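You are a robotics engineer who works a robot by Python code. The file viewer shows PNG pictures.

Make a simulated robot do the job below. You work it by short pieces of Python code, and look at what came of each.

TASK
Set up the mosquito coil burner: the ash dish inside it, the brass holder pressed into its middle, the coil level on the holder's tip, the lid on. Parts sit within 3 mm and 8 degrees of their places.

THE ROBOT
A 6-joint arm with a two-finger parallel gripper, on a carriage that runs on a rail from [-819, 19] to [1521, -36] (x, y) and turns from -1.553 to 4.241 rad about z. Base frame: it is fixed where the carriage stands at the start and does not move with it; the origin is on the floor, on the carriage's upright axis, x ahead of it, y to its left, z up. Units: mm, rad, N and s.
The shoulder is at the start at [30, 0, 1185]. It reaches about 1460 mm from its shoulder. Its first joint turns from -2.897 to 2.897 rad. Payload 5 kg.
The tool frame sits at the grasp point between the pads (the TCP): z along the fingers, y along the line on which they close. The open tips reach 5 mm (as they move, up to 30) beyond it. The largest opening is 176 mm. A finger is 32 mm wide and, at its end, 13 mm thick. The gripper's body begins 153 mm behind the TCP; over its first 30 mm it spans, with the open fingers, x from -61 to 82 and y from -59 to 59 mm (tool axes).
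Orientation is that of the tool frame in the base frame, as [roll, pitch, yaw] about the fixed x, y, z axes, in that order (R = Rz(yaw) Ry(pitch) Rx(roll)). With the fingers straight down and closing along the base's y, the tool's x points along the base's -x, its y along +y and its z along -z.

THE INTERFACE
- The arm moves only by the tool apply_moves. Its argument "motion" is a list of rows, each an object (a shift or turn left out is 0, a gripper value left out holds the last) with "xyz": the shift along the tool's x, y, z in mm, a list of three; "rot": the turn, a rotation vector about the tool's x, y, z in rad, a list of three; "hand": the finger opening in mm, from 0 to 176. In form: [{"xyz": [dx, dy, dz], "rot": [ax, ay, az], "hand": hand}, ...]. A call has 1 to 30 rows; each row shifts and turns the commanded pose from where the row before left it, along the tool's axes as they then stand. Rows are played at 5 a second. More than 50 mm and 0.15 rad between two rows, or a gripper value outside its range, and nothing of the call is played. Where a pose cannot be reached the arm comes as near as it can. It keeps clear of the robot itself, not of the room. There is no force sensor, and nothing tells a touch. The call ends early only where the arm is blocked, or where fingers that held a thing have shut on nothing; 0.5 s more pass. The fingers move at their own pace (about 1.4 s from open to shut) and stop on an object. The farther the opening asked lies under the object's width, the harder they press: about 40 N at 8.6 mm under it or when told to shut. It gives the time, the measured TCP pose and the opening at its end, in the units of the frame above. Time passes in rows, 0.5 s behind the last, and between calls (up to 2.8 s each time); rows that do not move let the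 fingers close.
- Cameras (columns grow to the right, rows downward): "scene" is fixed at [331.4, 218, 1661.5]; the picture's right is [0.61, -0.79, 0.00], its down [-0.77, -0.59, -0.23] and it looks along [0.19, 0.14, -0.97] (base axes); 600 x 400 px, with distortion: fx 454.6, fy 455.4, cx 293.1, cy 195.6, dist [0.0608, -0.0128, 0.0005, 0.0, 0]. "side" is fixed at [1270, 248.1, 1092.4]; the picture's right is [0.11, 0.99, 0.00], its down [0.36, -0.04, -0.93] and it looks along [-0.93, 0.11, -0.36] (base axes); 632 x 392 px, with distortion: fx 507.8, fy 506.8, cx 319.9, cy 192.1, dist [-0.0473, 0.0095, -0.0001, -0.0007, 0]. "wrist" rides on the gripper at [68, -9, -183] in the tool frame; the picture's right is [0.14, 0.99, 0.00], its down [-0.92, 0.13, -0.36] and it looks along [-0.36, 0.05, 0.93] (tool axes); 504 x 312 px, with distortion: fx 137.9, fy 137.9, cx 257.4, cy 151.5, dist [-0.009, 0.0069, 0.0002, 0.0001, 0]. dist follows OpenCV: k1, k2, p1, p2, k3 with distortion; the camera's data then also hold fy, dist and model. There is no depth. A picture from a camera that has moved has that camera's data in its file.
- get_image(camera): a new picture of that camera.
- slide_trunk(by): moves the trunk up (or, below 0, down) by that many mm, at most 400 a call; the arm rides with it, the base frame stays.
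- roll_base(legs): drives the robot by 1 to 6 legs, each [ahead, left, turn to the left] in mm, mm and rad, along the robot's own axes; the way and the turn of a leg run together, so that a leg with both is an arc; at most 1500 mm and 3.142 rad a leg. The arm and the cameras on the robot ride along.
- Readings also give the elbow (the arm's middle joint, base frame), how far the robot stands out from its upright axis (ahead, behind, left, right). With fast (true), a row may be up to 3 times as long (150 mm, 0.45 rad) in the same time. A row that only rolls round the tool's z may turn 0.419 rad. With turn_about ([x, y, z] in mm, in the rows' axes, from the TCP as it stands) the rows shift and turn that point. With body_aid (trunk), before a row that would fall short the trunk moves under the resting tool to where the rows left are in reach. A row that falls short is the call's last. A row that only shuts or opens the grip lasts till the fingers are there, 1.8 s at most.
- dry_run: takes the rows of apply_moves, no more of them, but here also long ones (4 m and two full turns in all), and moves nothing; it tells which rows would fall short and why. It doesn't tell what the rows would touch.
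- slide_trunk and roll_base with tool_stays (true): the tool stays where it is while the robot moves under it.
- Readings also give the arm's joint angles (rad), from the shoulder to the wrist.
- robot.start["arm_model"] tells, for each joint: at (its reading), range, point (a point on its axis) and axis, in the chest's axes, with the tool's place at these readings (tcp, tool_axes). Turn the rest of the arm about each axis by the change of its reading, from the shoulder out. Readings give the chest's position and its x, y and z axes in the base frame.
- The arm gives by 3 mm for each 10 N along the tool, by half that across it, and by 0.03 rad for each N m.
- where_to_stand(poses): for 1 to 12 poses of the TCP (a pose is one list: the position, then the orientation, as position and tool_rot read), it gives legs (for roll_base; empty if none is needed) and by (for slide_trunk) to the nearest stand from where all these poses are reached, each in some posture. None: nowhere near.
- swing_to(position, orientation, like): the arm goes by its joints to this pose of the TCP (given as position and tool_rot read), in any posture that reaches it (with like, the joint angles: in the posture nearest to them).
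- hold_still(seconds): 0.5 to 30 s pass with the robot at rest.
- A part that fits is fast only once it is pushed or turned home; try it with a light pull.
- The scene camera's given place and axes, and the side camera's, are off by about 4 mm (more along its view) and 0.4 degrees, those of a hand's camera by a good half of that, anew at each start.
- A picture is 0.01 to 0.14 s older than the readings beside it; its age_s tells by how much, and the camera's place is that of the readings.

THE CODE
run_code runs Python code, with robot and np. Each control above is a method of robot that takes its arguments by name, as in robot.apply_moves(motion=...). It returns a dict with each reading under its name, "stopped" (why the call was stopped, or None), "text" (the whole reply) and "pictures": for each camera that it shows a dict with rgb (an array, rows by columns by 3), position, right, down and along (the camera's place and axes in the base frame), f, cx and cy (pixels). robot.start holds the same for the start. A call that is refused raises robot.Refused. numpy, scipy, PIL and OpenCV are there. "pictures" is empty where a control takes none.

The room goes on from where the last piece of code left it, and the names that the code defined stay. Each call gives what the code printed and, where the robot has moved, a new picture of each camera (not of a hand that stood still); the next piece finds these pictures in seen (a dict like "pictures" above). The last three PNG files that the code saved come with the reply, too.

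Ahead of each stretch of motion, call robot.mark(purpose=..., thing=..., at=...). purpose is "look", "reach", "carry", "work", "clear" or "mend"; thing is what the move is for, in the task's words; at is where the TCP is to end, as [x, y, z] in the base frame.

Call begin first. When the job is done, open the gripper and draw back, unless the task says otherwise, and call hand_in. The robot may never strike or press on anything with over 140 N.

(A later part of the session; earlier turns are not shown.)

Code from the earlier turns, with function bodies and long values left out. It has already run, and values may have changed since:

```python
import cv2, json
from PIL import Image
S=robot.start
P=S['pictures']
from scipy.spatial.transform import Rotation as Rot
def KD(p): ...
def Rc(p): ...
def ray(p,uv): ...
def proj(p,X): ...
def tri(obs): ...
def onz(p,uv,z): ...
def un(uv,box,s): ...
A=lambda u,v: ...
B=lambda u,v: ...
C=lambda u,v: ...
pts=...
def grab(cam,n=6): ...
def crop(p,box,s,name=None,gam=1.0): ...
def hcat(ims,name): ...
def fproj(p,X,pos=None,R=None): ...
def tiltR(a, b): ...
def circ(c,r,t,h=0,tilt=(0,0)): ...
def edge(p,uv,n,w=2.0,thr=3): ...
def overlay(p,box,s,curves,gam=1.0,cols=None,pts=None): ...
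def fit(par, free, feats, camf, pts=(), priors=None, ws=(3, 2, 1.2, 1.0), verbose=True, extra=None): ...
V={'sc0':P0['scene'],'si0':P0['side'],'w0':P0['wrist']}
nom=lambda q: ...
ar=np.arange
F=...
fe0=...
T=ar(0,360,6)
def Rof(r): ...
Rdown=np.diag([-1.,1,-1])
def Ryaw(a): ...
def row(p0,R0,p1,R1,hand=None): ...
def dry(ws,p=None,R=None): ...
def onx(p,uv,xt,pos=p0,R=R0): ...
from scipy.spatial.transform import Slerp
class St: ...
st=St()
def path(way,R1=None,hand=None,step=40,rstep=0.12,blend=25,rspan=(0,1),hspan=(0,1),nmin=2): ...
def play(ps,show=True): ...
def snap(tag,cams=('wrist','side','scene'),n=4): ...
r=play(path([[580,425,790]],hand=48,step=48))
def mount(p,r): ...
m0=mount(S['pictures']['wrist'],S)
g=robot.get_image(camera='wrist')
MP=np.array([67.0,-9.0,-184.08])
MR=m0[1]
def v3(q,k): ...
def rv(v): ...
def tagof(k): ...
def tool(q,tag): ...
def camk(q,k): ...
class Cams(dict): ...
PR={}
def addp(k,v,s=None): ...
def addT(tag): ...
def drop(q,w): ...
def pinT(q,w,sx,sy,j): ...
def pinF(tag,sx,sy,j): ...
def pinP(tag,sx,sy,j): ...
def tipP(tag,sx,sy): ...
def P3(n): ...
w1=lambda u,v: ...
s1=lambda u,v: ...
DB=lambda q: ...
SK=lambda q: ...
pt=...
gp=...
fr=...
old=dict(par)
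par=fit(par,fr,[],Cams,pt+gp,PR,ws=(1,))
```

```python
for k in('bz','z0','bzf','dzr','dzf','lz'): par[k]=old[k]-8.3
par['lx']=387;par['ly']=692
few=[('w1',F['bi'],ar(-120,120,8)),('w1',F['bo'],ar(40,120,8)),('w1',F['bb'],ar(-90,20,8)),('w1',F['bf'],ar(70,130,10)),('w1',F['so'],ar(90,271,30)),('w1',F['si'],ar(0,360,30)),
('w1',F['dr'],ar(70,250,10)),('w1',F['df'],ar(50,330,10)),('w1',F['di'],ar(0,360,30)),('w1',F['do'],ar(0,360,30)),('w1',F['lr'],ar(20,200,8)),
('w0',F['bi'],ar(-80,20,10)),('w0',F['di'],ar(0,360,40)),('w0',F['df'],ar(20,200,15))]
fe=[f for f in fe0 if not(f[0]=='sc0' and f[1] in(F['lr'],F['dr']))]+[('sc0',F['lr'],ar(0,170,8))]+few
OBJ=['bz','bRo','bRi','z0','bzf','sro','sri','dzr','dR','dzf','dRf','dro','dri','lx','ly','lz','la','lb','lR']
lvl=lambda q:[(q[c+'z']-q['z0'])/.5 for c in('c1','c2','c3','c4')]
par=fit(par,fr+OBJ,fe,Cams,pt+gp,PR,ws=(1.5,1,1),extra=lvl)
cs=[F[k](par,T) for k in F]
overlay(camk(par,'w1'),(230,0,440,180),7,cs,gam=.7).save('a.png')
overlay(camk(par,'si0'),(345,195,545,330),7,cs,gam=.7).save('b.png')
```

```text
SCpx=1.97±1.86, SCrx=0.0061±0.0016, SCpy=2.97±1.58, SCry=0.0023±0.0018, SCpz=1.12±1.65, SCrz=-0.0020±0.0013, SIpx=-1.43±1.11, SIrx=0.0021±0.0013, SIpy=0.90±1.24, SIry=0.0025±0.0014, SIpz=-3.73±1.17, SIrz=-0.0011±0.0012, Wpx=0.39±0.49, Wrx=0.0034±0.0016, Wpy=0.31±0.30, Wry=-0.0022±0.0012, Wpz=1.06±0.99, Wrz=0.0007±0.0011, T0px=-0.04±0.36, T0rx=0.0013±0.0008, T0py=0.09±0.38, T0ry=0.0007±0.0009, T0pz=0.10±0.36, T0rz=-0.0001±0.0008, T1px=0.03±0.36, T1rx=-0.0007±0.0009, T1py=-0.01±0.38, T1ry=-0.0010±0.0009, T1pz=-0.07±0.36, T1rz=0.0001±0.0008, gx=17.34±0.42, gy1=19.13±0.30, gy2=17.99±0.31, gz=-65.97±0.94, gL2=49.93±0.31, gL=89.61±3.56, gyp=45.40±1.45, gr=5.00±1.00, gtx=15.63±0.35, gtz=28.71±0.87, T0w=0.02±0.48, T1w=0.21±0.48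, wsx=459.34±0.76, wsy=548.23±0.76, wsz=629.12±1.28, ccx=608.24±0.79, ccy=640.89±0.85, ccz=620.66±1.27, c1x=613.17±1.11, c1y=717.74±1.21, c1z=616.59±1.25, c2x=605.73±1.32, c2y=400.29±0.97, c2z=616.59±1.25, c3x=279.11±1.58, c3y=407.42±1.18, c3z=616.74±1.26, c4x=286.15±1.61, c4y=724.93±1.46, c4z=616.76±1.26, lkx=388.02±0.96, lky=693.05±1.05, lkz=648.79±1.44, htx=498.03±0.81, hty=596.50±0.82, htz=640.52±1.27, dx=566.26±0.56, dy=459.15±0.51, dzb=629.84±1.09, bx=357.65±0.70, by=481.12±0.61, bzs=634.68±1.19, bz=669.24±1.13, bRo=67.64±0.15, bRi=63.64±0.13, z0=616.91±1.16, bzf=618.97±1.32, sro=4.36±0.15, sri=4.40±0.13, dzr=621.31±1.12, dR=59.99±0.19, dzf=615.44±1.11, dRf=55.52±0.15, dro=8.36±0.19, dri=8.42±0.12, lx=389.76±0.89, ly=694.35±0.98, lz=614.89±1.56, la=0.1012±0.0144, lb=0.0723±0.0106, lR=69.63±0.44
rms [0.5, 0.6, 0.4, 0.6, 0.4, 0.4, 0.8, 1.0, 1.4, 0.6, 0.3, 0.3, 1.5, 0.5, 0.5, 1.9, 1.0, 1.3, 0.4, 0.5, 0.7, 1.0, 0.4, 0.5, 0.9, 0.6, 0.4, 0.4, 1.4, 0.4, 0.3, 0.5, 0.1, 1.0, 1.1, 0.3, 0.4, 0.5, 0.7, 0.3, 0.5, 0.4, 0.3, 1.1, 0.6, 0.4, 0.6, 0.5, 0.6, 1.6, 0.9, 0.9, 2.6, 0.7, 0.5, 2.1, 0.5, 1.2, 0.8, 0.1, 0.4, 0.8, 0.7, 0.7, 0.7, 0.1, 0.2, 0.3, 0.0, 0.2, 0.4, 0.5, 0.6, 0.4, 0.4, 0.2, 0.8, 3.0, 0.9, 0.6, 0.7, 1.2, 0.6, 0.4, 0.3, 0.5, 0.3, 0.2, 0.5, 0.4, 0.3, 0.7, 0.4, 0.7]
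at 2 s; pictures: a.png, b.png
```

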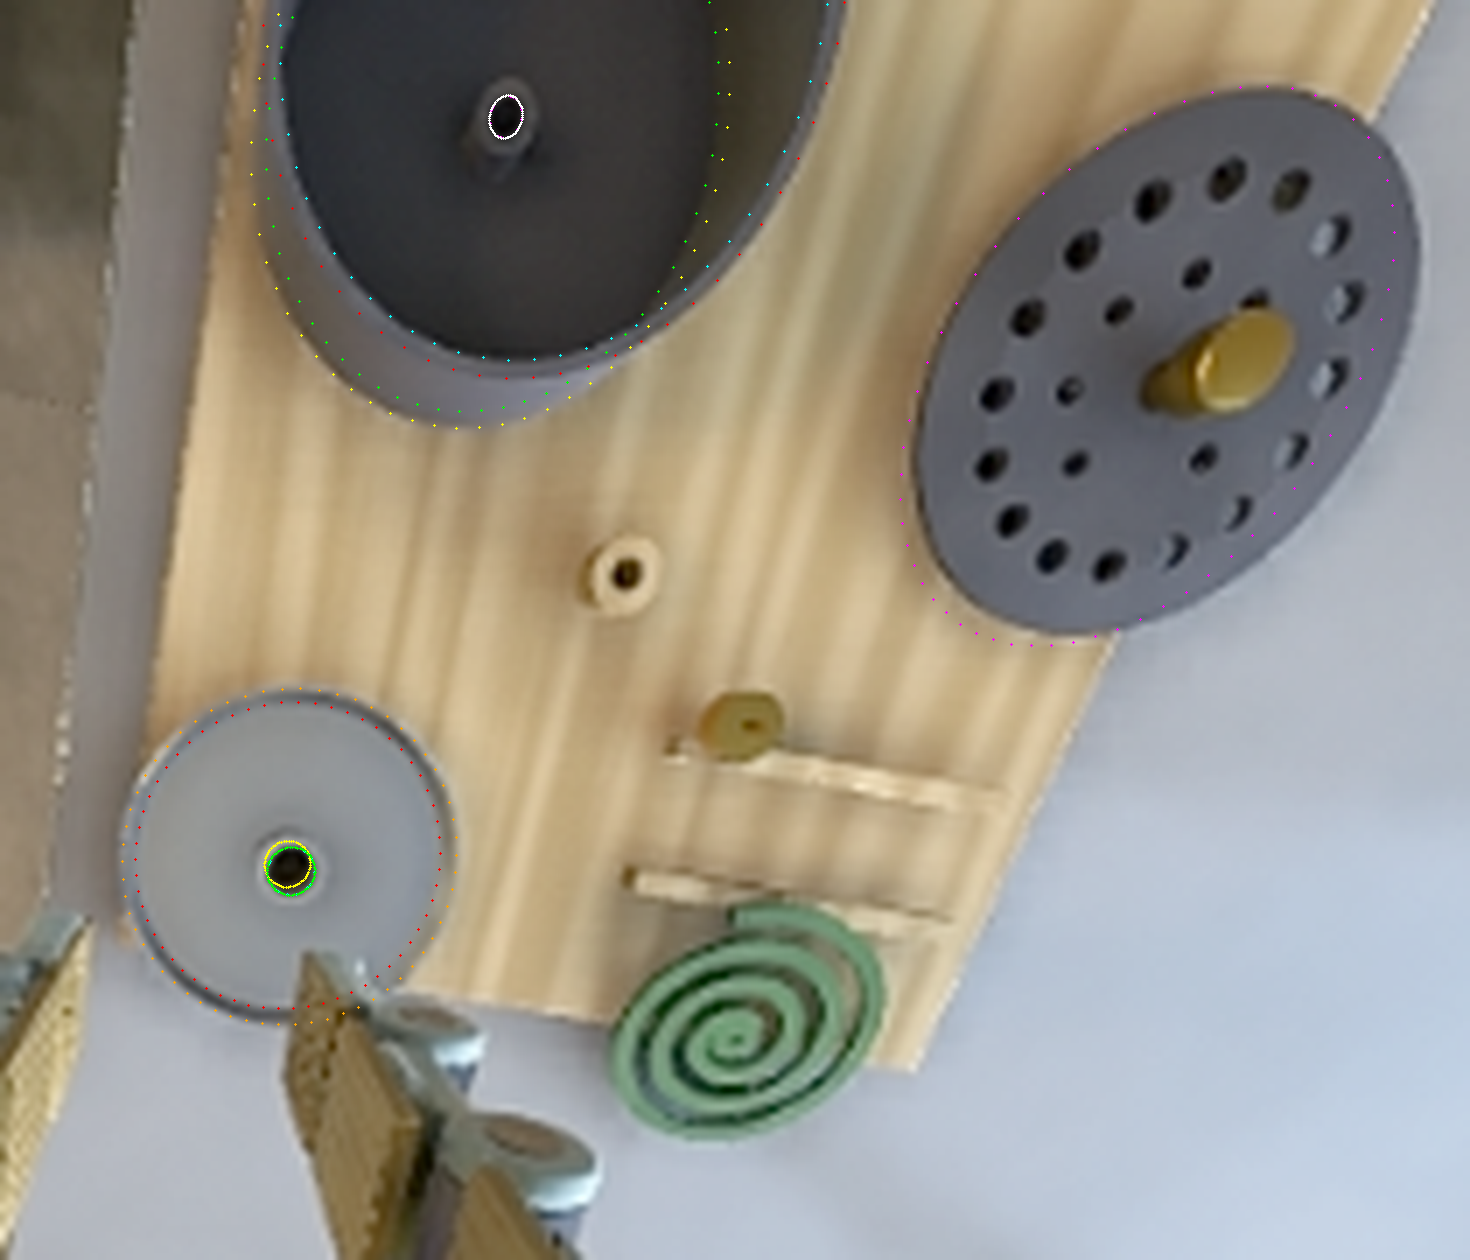

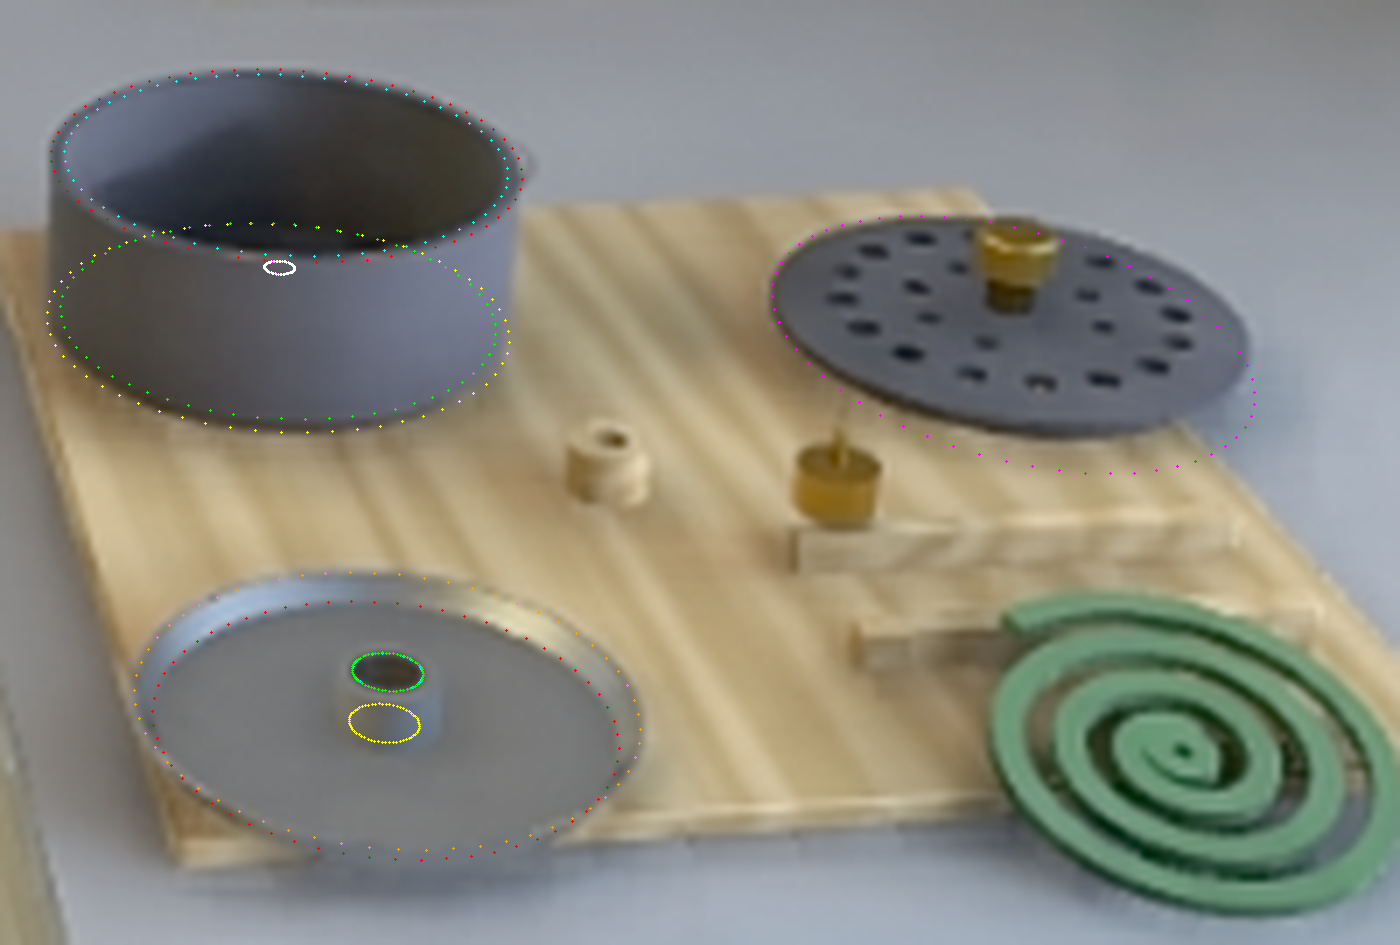

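```python
par.update(dro=12,sro=7.3,lx=386,ly=690,lz=622,la=0,lb=0.09,lR=67.5,zb=612,lr1=48.5,lh1=4,lp1=0,lr2=27,lh2=6,lp2=0,lhk=26)
Lh=lambda q,r,h,t:circ((q['lx'],q['ly'],q['lz']),r,t,h,(q['la'],q['lb']))
sc=lambda u,v:un((u,v),(115,124),10);si=lambda u,v:un((u-700,v),(450,215),10);ww=lambda u,v:un((u,v),(230,0),7)
H1={'sc0':[sc(*a) for a in[(455,165),(513,213),(546,280),(547,355),(520,427),(466,486),(391,523),(311,529),(237,508),(179,458)]],
'si0':[si(*a) for a in[(965,141),(898,159),(860,188),(854,226),(884,267),(947,304),(1039,333),(1138,347),(1228,343),(1298,322),(1333,289),(1330,248),(1291,209),(1222,174)]],
'w1':[ww(*a) for a in[(1291,190),(1227,180),(1153,201),(1081,250),(1027,317),(995,393),(991,464),(1012,520),(1052,555),(1108,565)]]}
H2={'sc0':[sc(*a) for a in[(321,230),(458,303),(445,386),(372,439),(284,431),(233,366)]],
'si0':[si(*a) for a in[(959,209),(978,253),(1060,289),(1226,267),(1203,221)]],
'w1':[ww(*a) for a in[(1196,273),(1118,310),(1069,390),(1075,463),(1203,458)]]}
lp=[]
for H,n,j in((H1,16,'1'),(H2,8,'2')):
    an=[]
    for v in H:
        c=camk(par,v)
        for uv in H[v]:
            o,d=ray(c,uv);Rl=tiltR(par['la'],par['lb']);o=Rl.T@(o-v3(par,'l'));d=Rl.T@d;X=o+d*(par['lh'+j]-o[2])/d[2]
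            an.append((v,uv,np.degrees(np.arctan2(X[1],X[0]))))
    ph=np.degrees(np.angle(sum(np.exp(1j*n*np.radians(a)) for _,_,a in an)))/n;par['lp'+j]=ph
    for v,uv,a in an:
        k=round((a-ph)/(360/n))
        lp.append((v,(lambda q,k=k,j=j,n=n:Lh(q,q['lr'+j],q['lh'+j],q['lp'+j]+k*360/n)),uv,.35))
pt2=[(v,f,uv,s) for v,f,uv,s in pt]
lidx=lambda q:list((Lh(q,0,q['lhk'],0)[0]-v3(q,'lk'))/.1)
fe=[f for f in fe if f[1] not in(F['so'],F['do'],F['db'],F['lr'])]
OBJ=['bz','bRo','bRi','z0','zb','bzf','sri','dzr','dR','dzf','dRf','dri']
LID=['lx','ly','la','lb','lr1','lh1','lp1','lr2','lh2','lp2','lhk']
lvl=lambda q:[(q[c+'z']-q['zb'])/.5 for c in('c1','c2','c3','c4')]+lidx(q)
par=fit(par,fr+OBJ+LID,fe,Cams,pt+gp+lp,PR,ws=(1.2,1),extra=lvl)
cs=[F[k](par,T) for k in F]+[Lh(par,par['lr1'],par['lh1'],par['lp1']+ar(16)*22.5),Lh(par,11,par['lhk'],T)]
overlay(camk(par,'w1'),(230,0,440,180),7,cs,gam=.7).save('a.png')
overlay(camk(par,'si0'),(345,195,545,330),7,cs,gam=.7).save('b.png')
```

```text
SCpx=2.08±1.86, SCrx=0.0066±0.0016, SCpy=2.55±1.60, SCry=0.0024±0.0018, SCpz=1.12±1.65, SCrz=-0.0017±0.0013, SIpx=-1.83±1.09, SIrx=0.0019±0.0013, SIpy=1.07±1.24, SIry=0.0020±0.0014, SIpz=-3.75±1.17, SIrz=-0.0020±0.0012, Wpx=0.26±0.49, Wrx=0.0027±0.0016, Wpy=0.41±0.30, Wry=-0.0018±0.0013, Wpz=1.09±0.99, Wrz=0.0008±0.0011, T0px=-0.03±0.36, T0rx=0.0011±0.0008, T0py=0.10±0.38, T0ry=0.0007±0.0009, T0pz=0.17±0.36, T0rz=-0.0001±0.0008, T1px=0.01±0.36, T1rx=-0.0007±0.0009, T1py=-0.01±0.38, T1ry=-0.0009±0.0009, T1pz=-0.15±0.36, T1rz=0.0002±0.0008, gx=17.28±0.42, gy1=19.11±0.30, gy2=17.98±0.31, gz=-65.89±0.94, gL2=49.93±0.31, gL=89.55±3.56, gyp=45.30±1.45, gr=5.00±1.00, gtx=15.64±0.34, gtz=28.69±0.87, T0w=-0.05±0.48, T1w=0.25±0.48, wsx=459.23±0.77, wsy=548.23±0.77, wsz=628.82±1.29, ccx=608.16±0.79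, ccy=640.89±0.85, ccz=620.22±1.28, c1x=612.47±1.09, c1y=719.55±1.27, c1z=612.86±1.38, c2x=605.24±1.13, c2y=400.85±0.90, c2z=612.63±1.39, c3x=278.36±1.51, c3y=407.86±1.17, c3z=612.67±1.42, c4x=284.87±1.57, c4y=726.41±1.48, c4z=612.79±1.43, lkx=388.45±0.81, lky=693.09±0.88, lkz=648.72±1.34, htx=497.94±0.82, hty=596.54±0.83, htz=640.16±1.27, dx=566.20±0.56, dy=459.06±0.52, dzb=629.64±1.09, bx=357.56±0.70, by=481.01±0.61, bzs=634.49±1.20, bz=669.11±1.13, bRo=67.69±0.15, bRi=63.64±0.13, z0=617.14±1.17, zb=612.73±1.37, bzf=618.87±1.32, sri=4.42±0.13, dzr=621.13±1.12, dR=60.06±0.19, dzf=615.21±1.11, dRf=55.55±0.15, dri=8.43±0.12, lx=388.51±0.82, ly=692.98±0.88, la=-0.0018±0.0056, lb=0.0040±0.0058, lr1=48.08±0.18, lh1=2.58±1.24, lp1=-13.25±0.23, lr2=27.07±0.21, lh2=2.75±1.26, lp2=9.13±0.46, lhk=26.72±1.34
rms [0.5, 0.6, 0.4, 0.5, 0.5, 0.8, 1.1, 1.4, 0.6, 0.3, 1.4, 0.5, 0.5, 0.4, 0.5, 0.7, 1.0, 0.5, 0.9, 0.5, 0.4, 0.4, 0.5, 0.5, 0.1, 1.0, 1.1, 0.3, 0.5, 0.5, 0.7, 0.3, 0.5, 0.4, 0.4, 1.0, 0.5, 0.5, 0.6, 0.4, 0.2, 0.4, 0.2, 0.3, 0.5, 0.3, 0.2, 0.3, 0.1, 0.3, 0.8, 0.2, 0.4, 0.8, 1.1, 0.7, 1.0, 0.1, 0.2, 0.3, 0.1, 0.2, 0.4, 0.5, 0.7, 0.4, 0.4, 0.2, 0.8, 3.0, 0.8, 0.6, 0.7, 1.2, 0.6, 0.4, 0.2, 0.5, 0.3, 0.2, 0.5, 0.3, 0.2, 0.7, 0.4, 0.7, 0.2, 0.1, 0.2, 0.3, 0.1, 0.1, 0.3, 0.1, 0.3, 0.3, 0.3, 0.4, 7.6, 10.1, 0.2, 0.4, 0.3, 0.5, 0.3, 0.3, 0.2, 0.2, 0.1, 0.5, 0.6, 0.7, 0.6, 0.5, 0.4, 0.6, 0.3, 0.2, 0.3, 0.6, 0.1, 0.1, 0.3, 0.2, 0.0, 0.1, 9.3, 0.6, 0.2, 0.4, 0.3, 0.1, 0.0, 0.1, 0.1, 0.1]
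at 2 s; pictures: a.png, b.png
```

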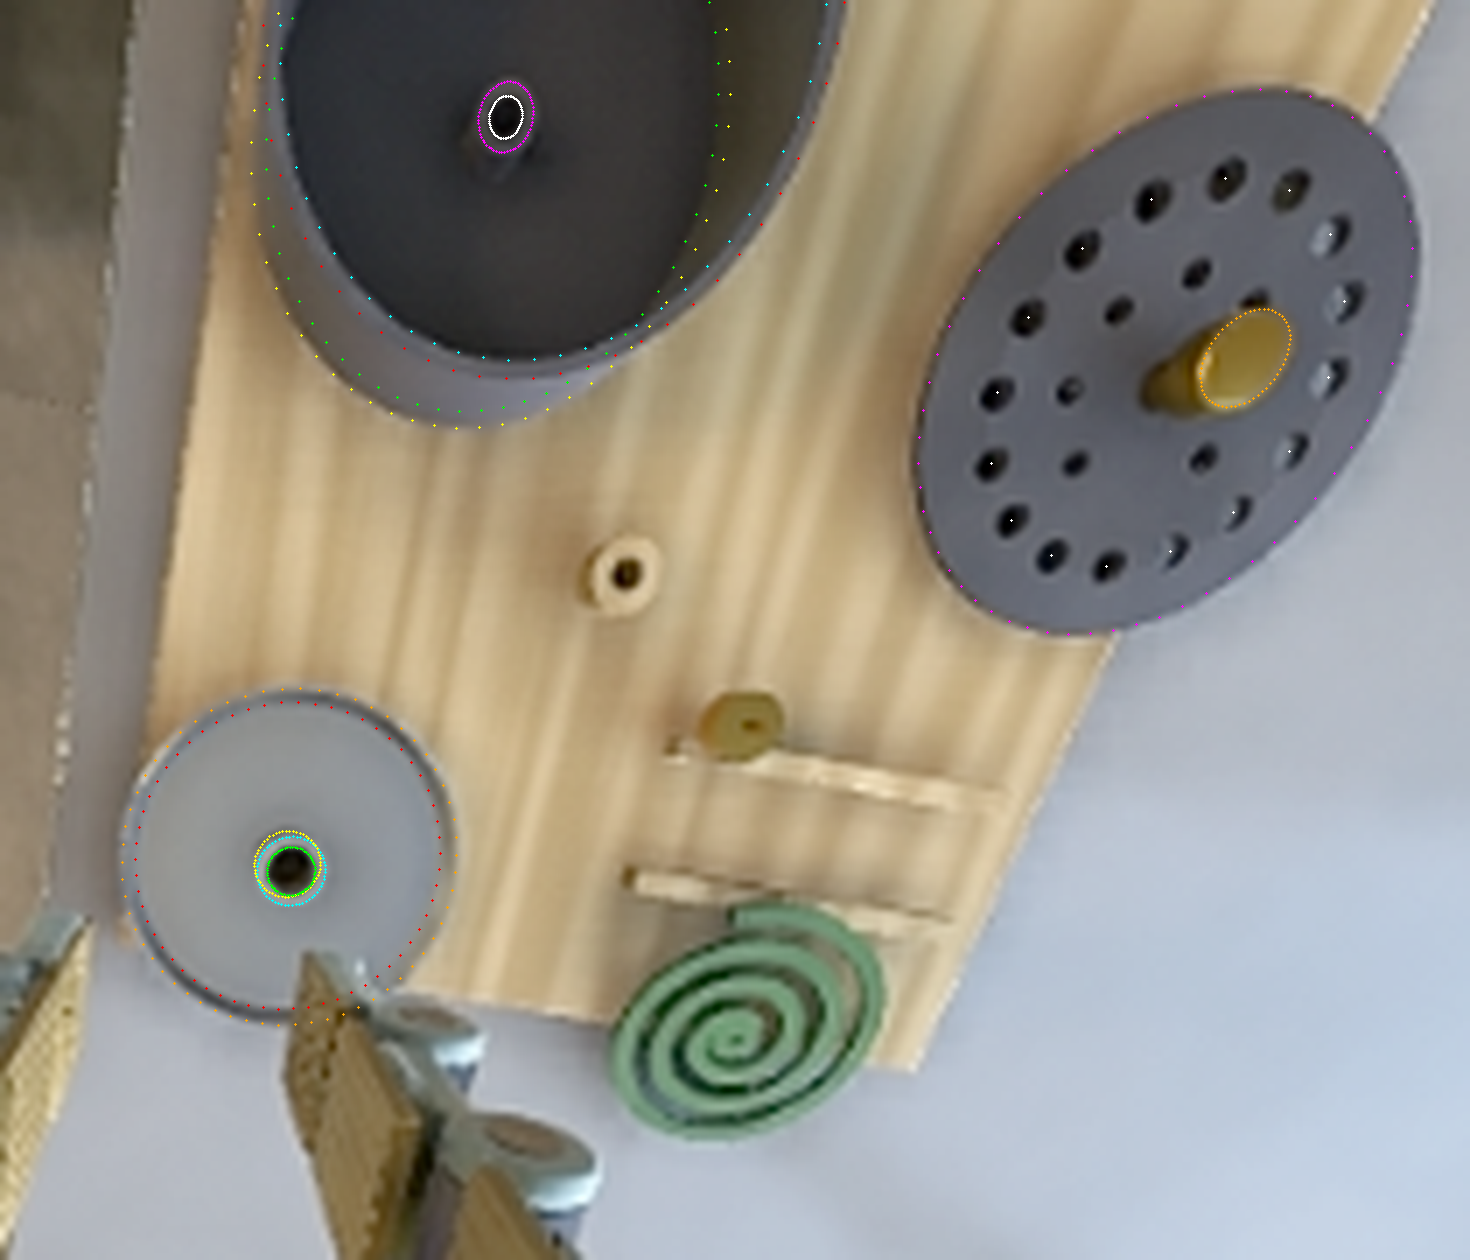

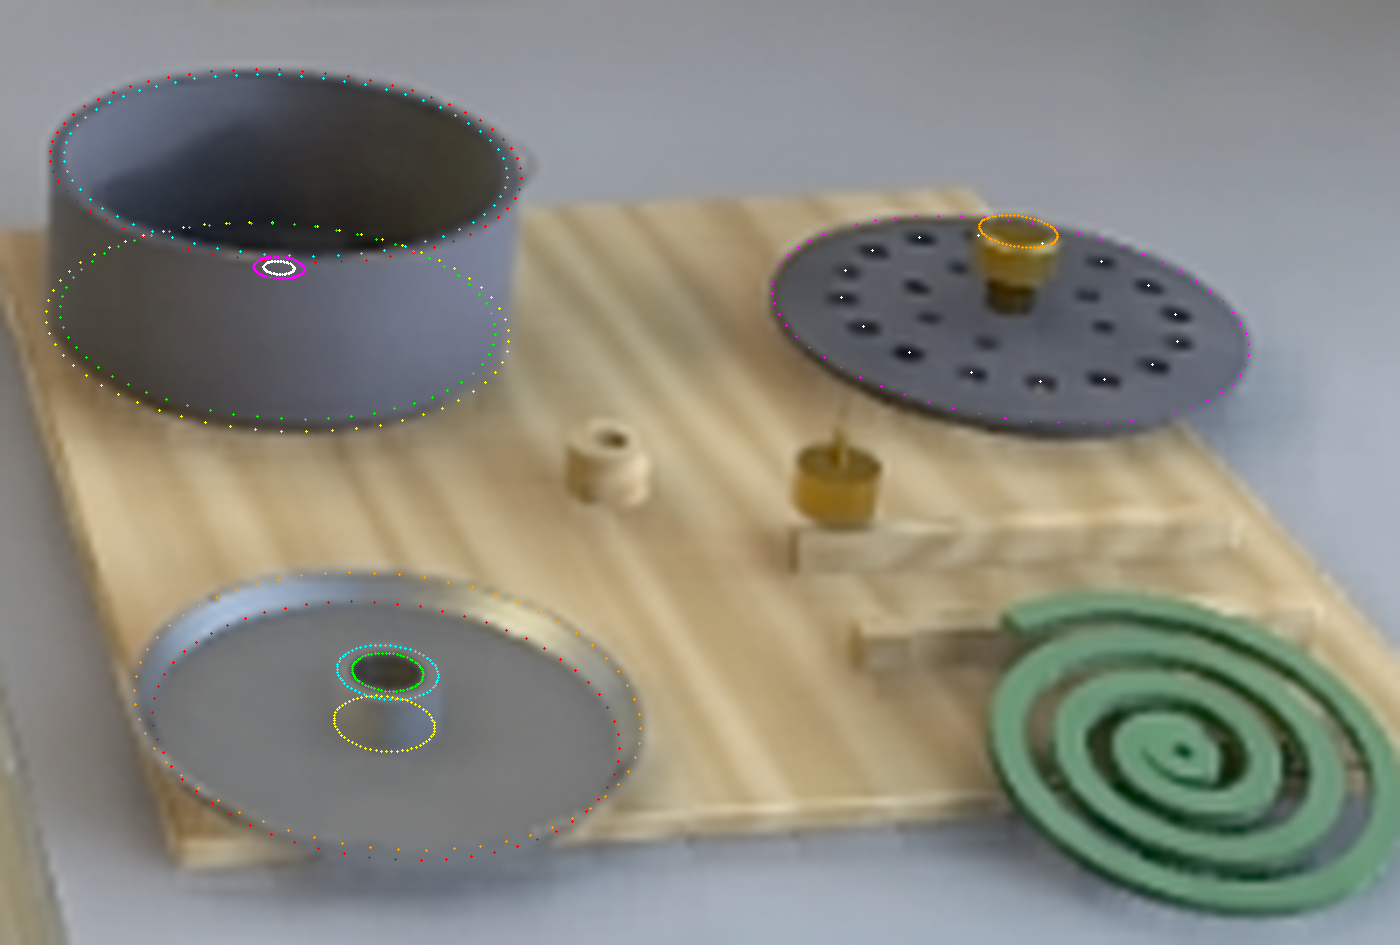

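```python
lp=[l for i,l in enumerate(lp) if np.linalg.norm(fproj(camk(par,l[0]),l[1](par))-l[2])<1.2]
def rect(c,cen,R,half,res=0.125):
    g=np.arange(-half,half,res);X,Y=np.meshgrid(g,-g)
    Pn=np.c_[X.ravel(),Y.ravel(),0*X.ravel()]@R.T+cen
    uv=fproj(c,Pn).reshape(X.shape+(2,)).astype(np.float32)
    return Image.fromarray(cv2.remap(c['rgb'],uv[...,0],uv[...,1],cv2.INTER_CUBIC))
par.update(ca=0.2,cb=0.0)
hcat([rect(camk(par,v),v3(par,'cc'),tiltR(par['ca'],par['cb']),62.5,.25) for v in('sc0','si0','w1')],'a.png')
```

```text
at 2 s; pictures: a.png
```

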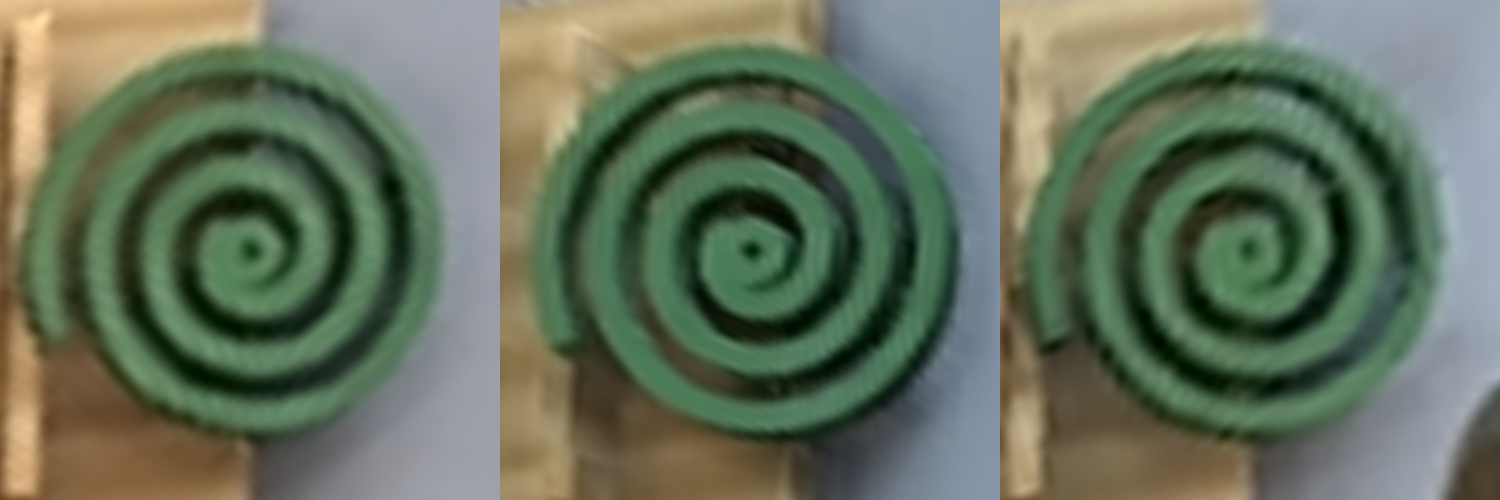

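```python
def offs(tag):
    t,R=tool({},tag);p=V['w'+str(tag)];st.off=t-p['cmd'];st.offR=R@p['cR'].T
    print('off',st.off,1000*Rot.from_matrix(st.offR).as_rotvec())
offs(1)
robot.mark(purpose='reach',thing='ash dish',at=[566,459,648])
r=play(path([np.array([566.2,459.1,685])-st.off],step=40))
snap(2);offs(2)
crop(V['w2'],(170,30,430,210),5,'a.png')
crop(V['si2'],(330,160,490,330),7,'b.png')
```

```text
off [-2.31  0.85 -2.88] [-4.08 -0.83 -3.75]
rows 4 stopped None t 3.8 cmd [568.51 458.25 687.88] meas-cmd [ 0.79 -0.55 -1.58] rot err mrad [ 0.6   2.   -4.59] w 47.4
off [ 0.62 -0.41 -2.25] [ 0.48  0.99 -4.64]
at 4 s; pictures: scene, wrist, side, a.png, b.png
```

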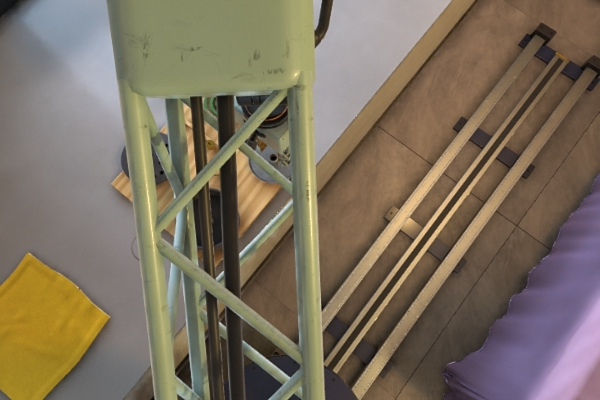

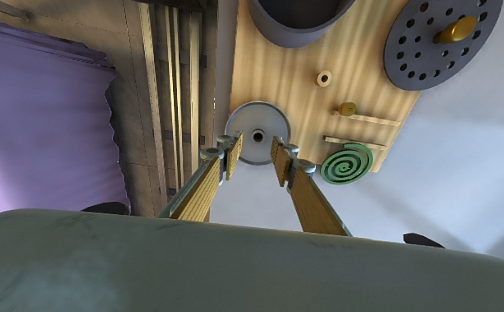

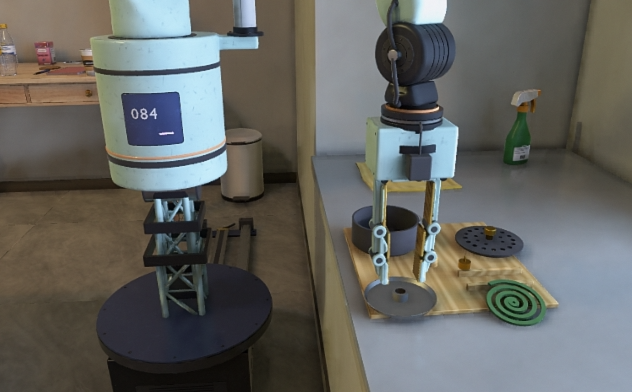

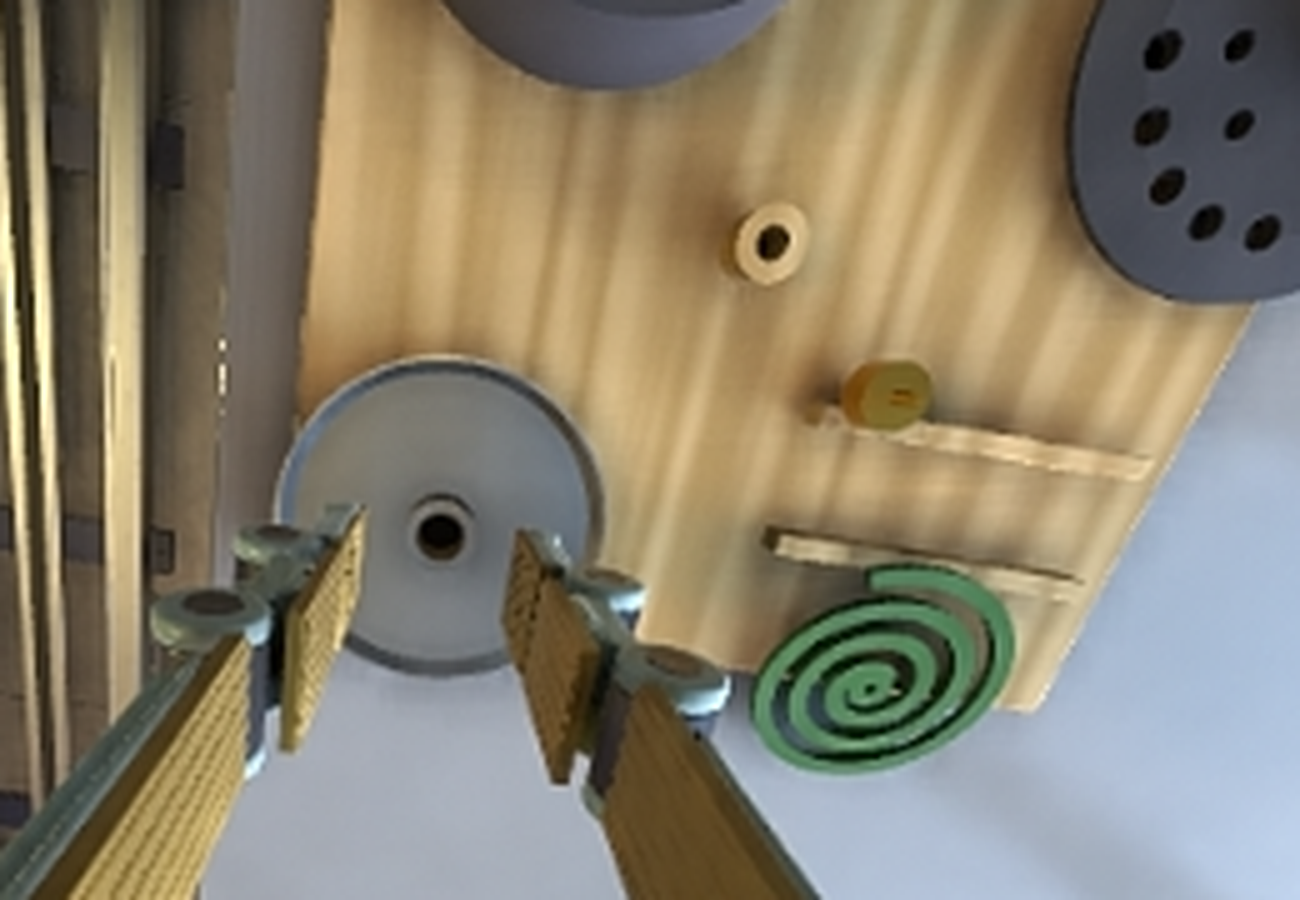

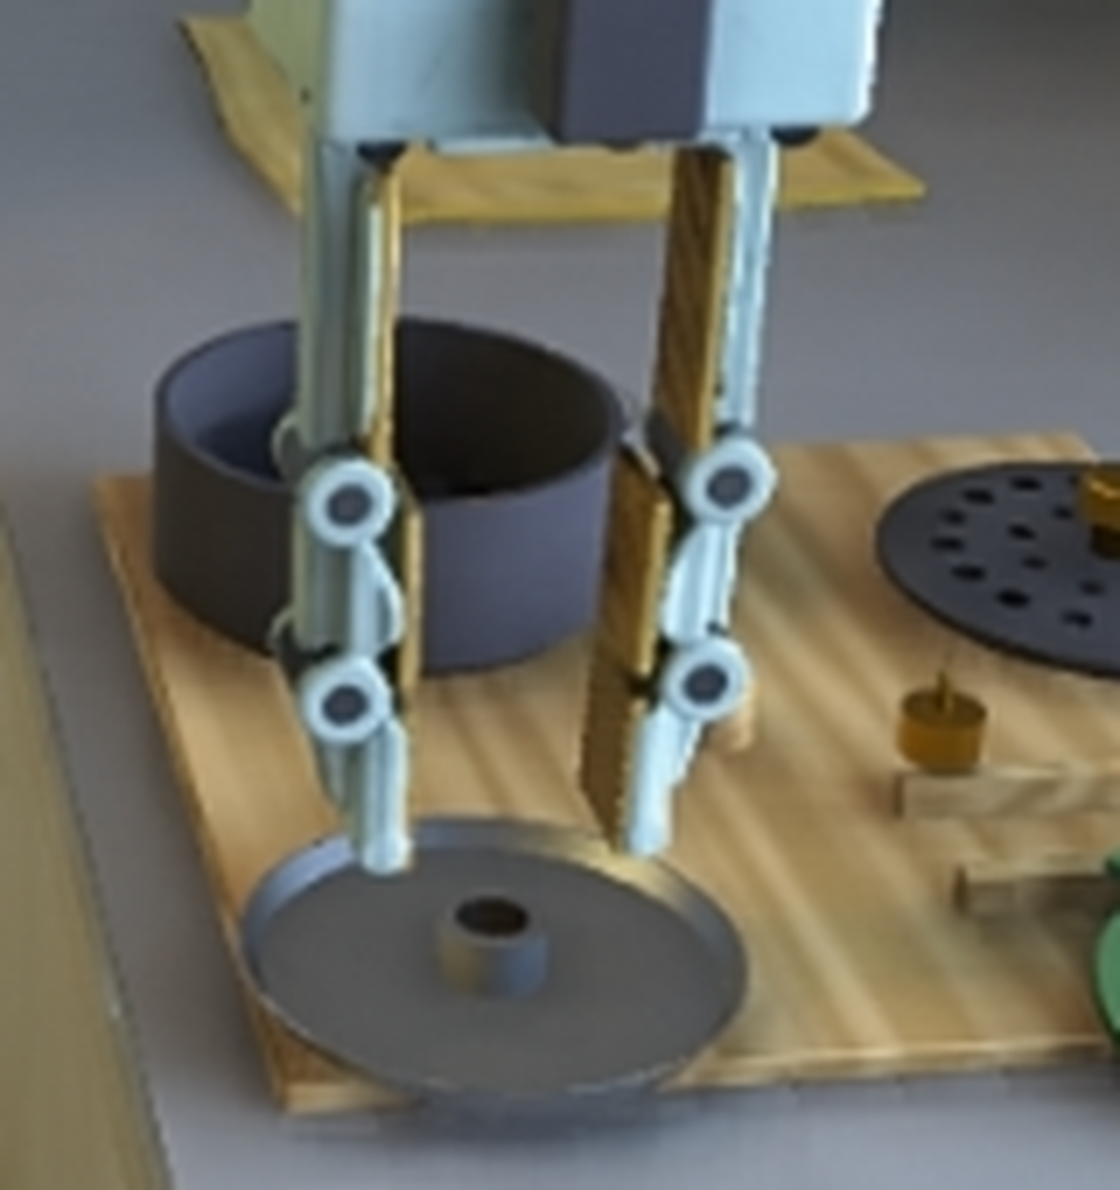

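```python
addT(2);addp('T2w',0,.7)
w2=lambda u,v:un((u,v),(170,30),5); s2=lambda u,v:un((u,v),(330,160),7)
pt+=[('w2',DB,w2(440,537),.3),('w2',P3('ws'),w2(773,242),.3),('w2',P3('cc'),w2(869,688),.3),('w2',P3('ht'),w2(896,395),.4),('w2',P3('c1'),w2(1031,714),.6)]
gp+=[('si2',pinP(2,-1,-1,1),s2(347,505),.3),('si2',pinP(2,-1,1,1),s2(727,485),.3),('si2',pinP(2,-1,-1,2),s2(343,705),.3),('si2',pinP(2,-1,1,2),s2(705,683),.3)]
par.update(wsr=4.4,lhr=4.,lhr2=3.)
def holeF(k,j='1',n=16):
    def f(q,t):
        c=Lh(q,q['lr'+j],q['lh'+j],q['lp'+j]+k*360/n)[0];return circ(c,q['lhr' if j=='1' else 'lhr2'],t)
    return f
WS=lambda q,t:circ(v3(q,'ws'),q['wsr'],t)
fe+=[('w2',F['bi'],ar(-60,60,8)),('w2',F['bb'],ar(-70,30,8)),('w2',F['di'],ar(0,360,30)),('w2',F['df'],ar(110,250,10)),('w2',F['dr'],ar(110,250,10)),('w2',WS,ar(0,360,40))]
for k in range(16):
    a=(par['lp1']+k*22.5)%360
    if 170<a<360: fe.append(('w2',holeF(k),ar(0,360,90)))
pinE=lambda tag,l=((-1,1),(1,1),(-1,2),(1,2)):[(f'si{tag}',pinF(tag,-1,sy,j),ar(0,360,45)) for sy,j in l]
fe+=pinE(1)+pinE(2)+pinE(0,((1,1),(1,2)))
fr=[k for k in par if k in PR]+[n+a for n in('ws','cc','c1','c2','c3','c4','lk','ht') for a in 'xyz']+['dx','dy','dzb','bx','by','bzs','wsr','lhr']
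par=fit(par,fr+OBJ+LID,[],Cams,pt+gp+lp,PR,ws=(1,),extra=lvl,verbose=False) if False else par
par=fit(par,fr+OBJ+LID,fe,Cams,pt+gp+lp,PR,ws=(1.5,1),extra=lvl)
cs=[F[k](par,T) for k in F]+[Lh(par,par['lr1'],par['lh1'],par['lp1']+ar(16)*22.5),Lh(par,11,par['lhk'],T)]
overlay(camk(par,'w2'),(210,0,490,190),5,cs,gam=.7).save('a.png')
print(tool(par,2)[0])
```

```text
SCpx=2.00±1.81, SCrx=0.0058±0.0015, SCpy=2.99±1.53, SCry=0.0022±0.0017, SCpz=1.13±1.52, SCrz=-0.0019±0.0012, SIpx=-1.85±0.99, SIrx=0.0026±0.0012, SIpy=0.42±1.19, SIry=0.0018±0.0013, SIpz=-3.95±1.03, SIrz=-0.0017±0.0010, Wpx=0.52±0.41, Wrx=0.0040±0.0014, Wpy=0.33±0.27, Wry=-0.0022±0.0010, Wpz=0.98±0.95, Wrz=0.0007±0.0011, T0px=0.05±0.36, T0rx=0.0010±0.0008, T0py=0.13±0.37, T0ry=0.0008±0.0009, T0pz=0.10±0.34, T0rz=-0.0003±0.0008, T1px=0.23±0.28, T1rx=-0.0011±0.0007, T1py=0.08±0.27, T1ry=-0.0012±0.0008, T1pz=-0.01±0.27, T1rz=-0.0001±0.0007, gx=17.31±0.35, gy1=19.28±0.21, gy2=18.02±0.21, gz=-65.58±0.92, gL2=49.88±0.15, gL=89.48±3.55, gyp=45.17±1.44, gr=5.19±0.05, gtx=15.61±0.34, gtz=28.73±0.86, T0w=-0.07±0.44, T1w=0.10±0.41, T2px=-0.29±0.30, T2rx=0.0002±0.0008, T2py=-0.12±0.30, T2ry=0.0001±0.0009, T2pz=-0.07±0.29, T2rz=0.0003±0.0007, T2w=0.17±0.43, wsx=459.44±0.54, wsy=548.52±0.54, wsz=628.89±1.19, ccx=608.49±0.60, ccy=641.09±0.66, ccz=620.44±1.14, c1x=613.27±0.88, c1y=719.49±1.04, c1z=613.29±1.27, c2x=605.66±1.08, c2y=401.03±0.84, c2z=612.99±1.29, c3x=278.87±1.44, c3y=408.08±1.11, c3z=613.02±1.32, c4x=285.43±1.46, c4y=726.56±1.33, c4z=613.14±1.33, lkx=388.87±0.64, lky=693.30±0.67, lkz=648.86±1.22, htx=498.16±0.63, hty=596.68±0.66, htz=640.26±1.16, dx=566.62±0.43, dy=459.26±0.36, dzb=629.88±1.00, bx=357.94±0.55, by=481.26±0.46, bzs=634.46±1.10, wsr=4.97±0.15, lhr=4.82±0.09, bz=669.15±1.04, bRo=67.68±0.13, bRi=63.66±0.12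, z0=617.37±1.07, zb=613.11±1.26, bzf=618.78±1.21, sri=4.41±0.13, dzr=621.50±1.03, dR=59.81±0.15, dzf=615.42±1.02, dRf=55.54±0.13, dri=8.45±0.10, lx=388.95±0.64, ly=693.32±0.66, la=-0.0023±0.0047, lb=-0.0009±0.0051, lr1=48.01±0.14, lh1=2.57±1.11, lp1=-13.22±0.21, lr2=26.98±0.21, lh2=2.72±1.13, lp2=9.16±0.46, lhk=26.86±1.23
rms [0.5, 0.6, 0.3, 0.7, 0.5, 0.8, 1.1, 1.4, 0.6, 0.4, 1.6, 0.4, 0.6, 0.4, 0.5, 0.7, 1.0, 0.5, 0.9, 0.5, 0.4, 0.4, 0.5, 0.4, 0.4, 0.5, 0.4, 0.8, 1.4, 0.3, 0.3, None, None, 0.3, 0.6, 0.5, 0.6, 0.2, 0.3, 0.5, 0.3, 0.3, 0.4, 0.4, 0.4, 0.2, 0.4, 0.4, 0.1, 1.0, 1.2, 0.5, 0.5, 0.6, 0.8, 0.4, 0.4, 0.1, 0.5, 1.2, 0.5, 0.4, 0.6, 0.4, 0.1, 0.4, 0.3, 0.4, 0.5, 0.3, 0.3, 0.5, 0.1, 0.2, 0.8, 0.2, 0.3, 0.7, 1.0, 0.7, 1.1, 0.3, 0.4, 0.3, 0.5, 0.5, 0.7, 0.9, 0.5, 0.6, 0.6, 0.6, 0.6, 0.6, 0.3, 0.3, 0.1, 0.9, 2.9, 1.0, 0.5, 0.6, 1.3, 0.6, 0.4, 0.4, 0.5, 0.2, 0.1, 0.5, 0.3, 0.3, 0.8, 0.4, 0.6, 0.5, 0.6, 0.6, 0.3, 0.3, 0.2, 0.2, 0.2, 0.0, 0.1, 0.3, 0.1, 0.3, 0.2, 0.2, 0.1, 0.2, 0.6, 0.2, 0.3, 0.2, 0.2, 0.2, 0.1, 0.2, 0.5, 0.6, 0.7, 0.6, 0.3, 0.4, 0.5, 0.2, 0.2, 0.2, 0.5, 0.2, 0.2, 0.3, 0.1, 0.1, 0.1, 0.5, 0.4, 0.3, 0.3, 0.1, 0.1, 0.1, 0.0, 0.0]
[568.84 457.72 685.56]
at 4 s; pictures: a.png
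```

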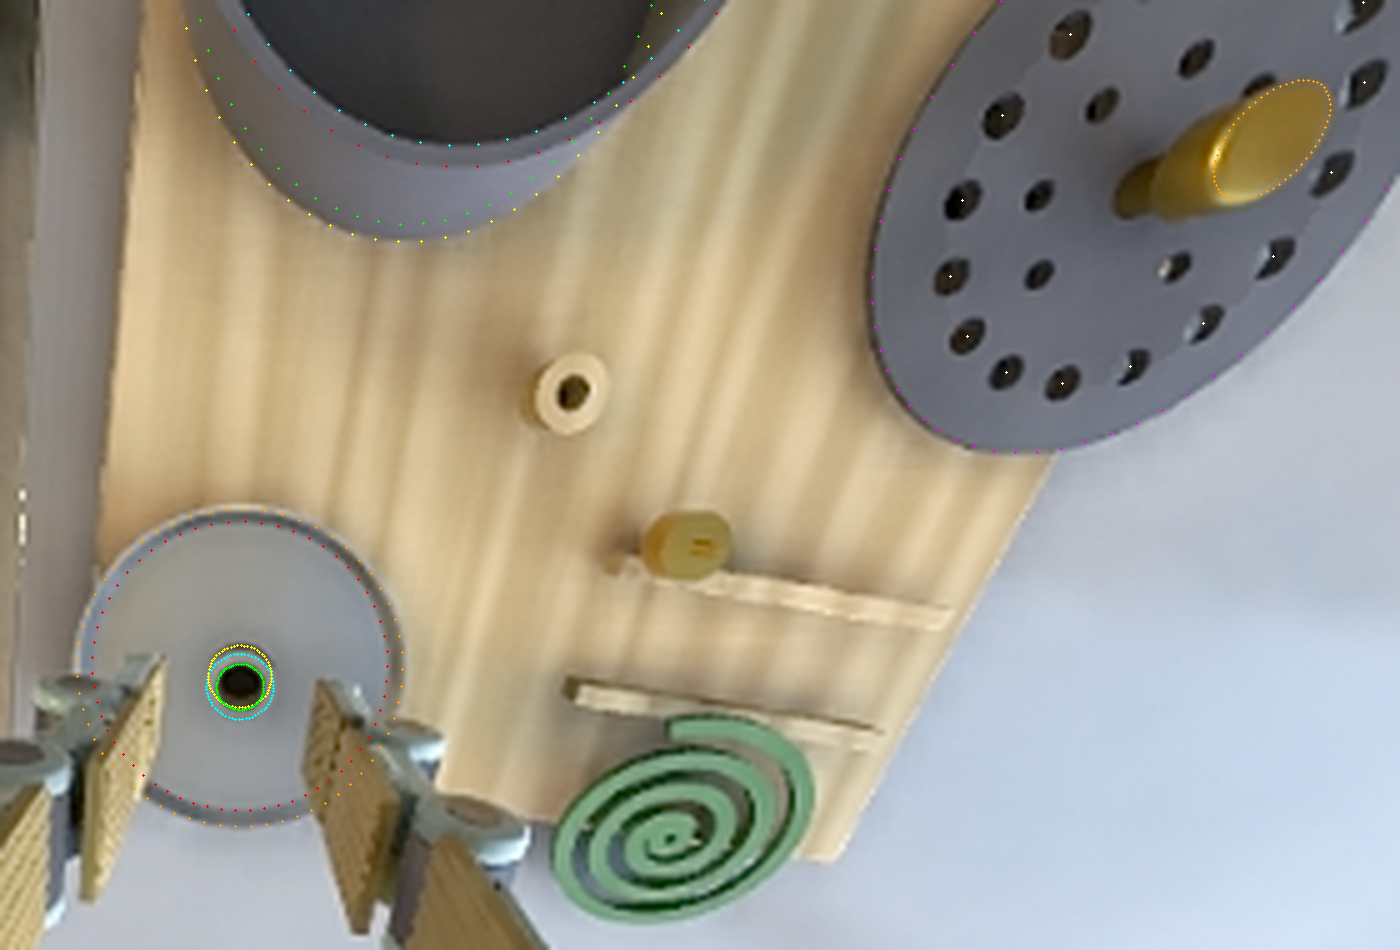

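```python
robot.mark(purpose='reach',thing='ash dish',at=[566.6,459.3,647.5])
tg=np.array([566.6,459.3,647.5])-np.array([0.3,-0.2,-2.0])
ps=path([tg],step=16,nmin=4);ps.append((tg,Rdown,17))
r=play(ps)
snap(3);offs(3)
hcat([crop(V['w3'],(200,90,320,200),7),crop(V['si3'],(350,230,450,330),7)],'a.png')
```

```text
rows 5 stopped None t 5.7 cmd [566.3 459.5 649.5] meas-cmd [-1.2 -1.2 -0.6] rot err mrad [ 2.6   1.99 -4.6 ] w 25.4
off [-0.73 -1.3  -0.88] [ 2.56  1.61 -4.13]
at 6 s; pictures: scene, wrist, side, a.png
```

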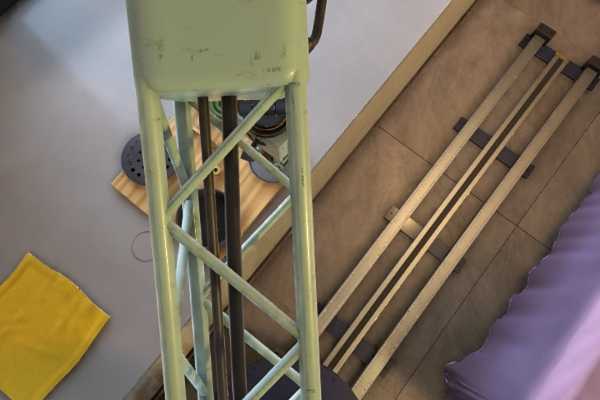

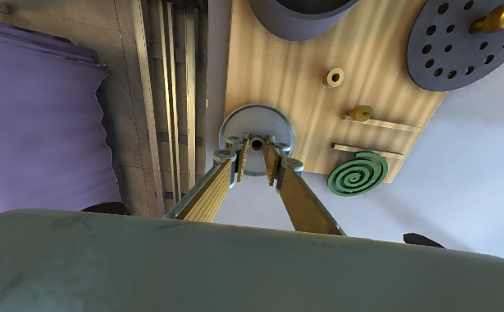

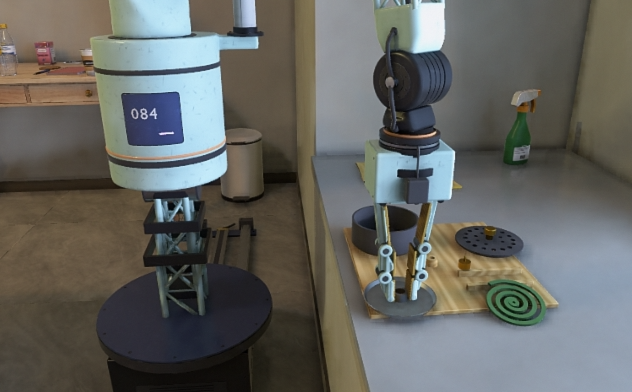

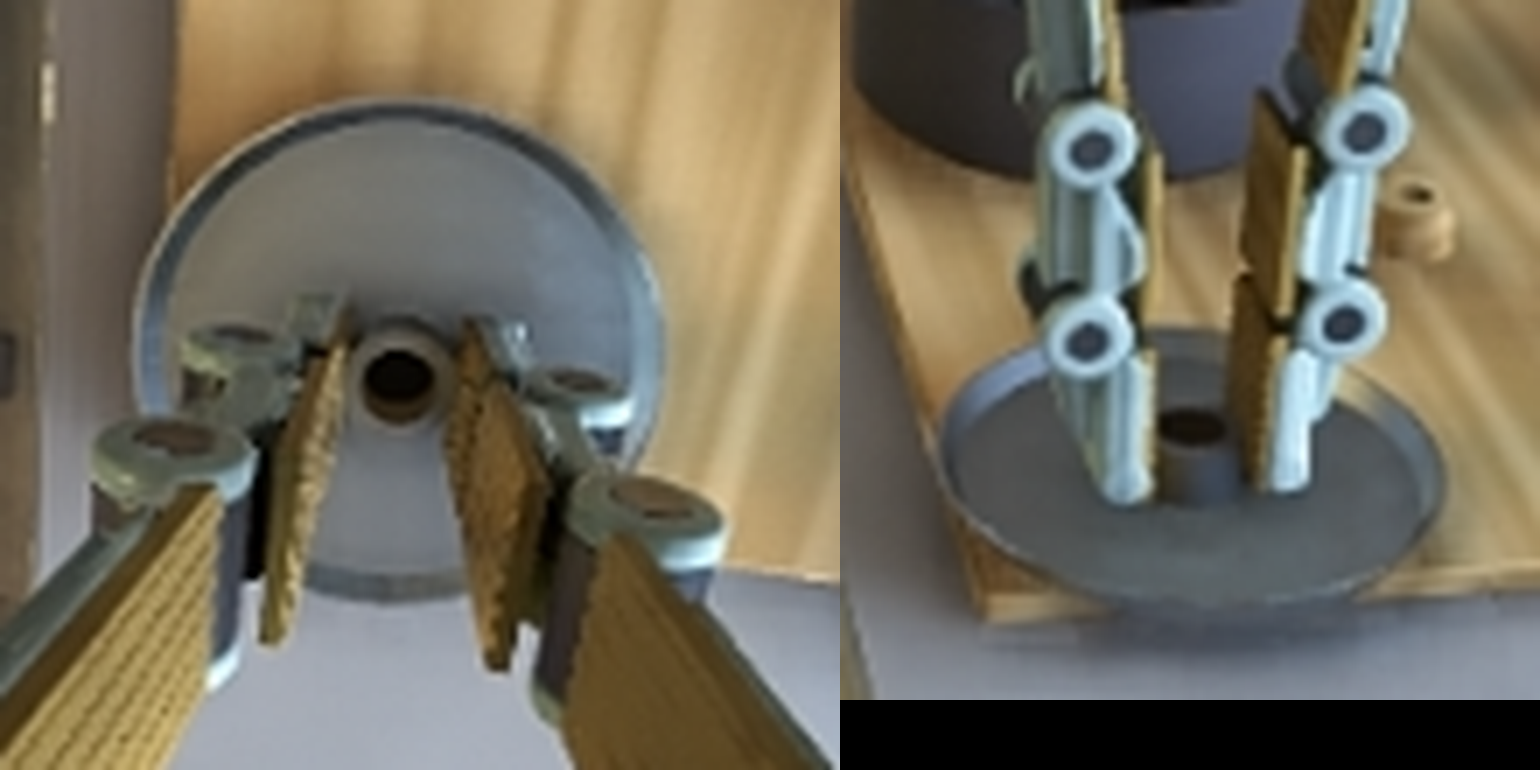

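```python
robot.mark(purpose='carry',thing='ash dish',at=[357.2,481.3,655])
r=play(path([[560,460,735],[372,480,738],[357.3,481.5,718]],step=38,blend=45))
snap(4);offs(4)
hcat([crop(V['w4'],(195,80,325,200),7),crop(V['si4'],(340,160,430,270),7)],'a.png')
```

```text
rows 10 stopped None t 8.2 cmd [357.3 481.5 718. ] meas-cmd [-1.  -1.9  0.7] rot err mrad [ 0.59 -0.   -4.59] w 25.4
off [-1.13 -2.07  0.09] [ 1.14 -0.6  -3.65]
at 8 s; pictures: scene, wrist, side, a.png
```

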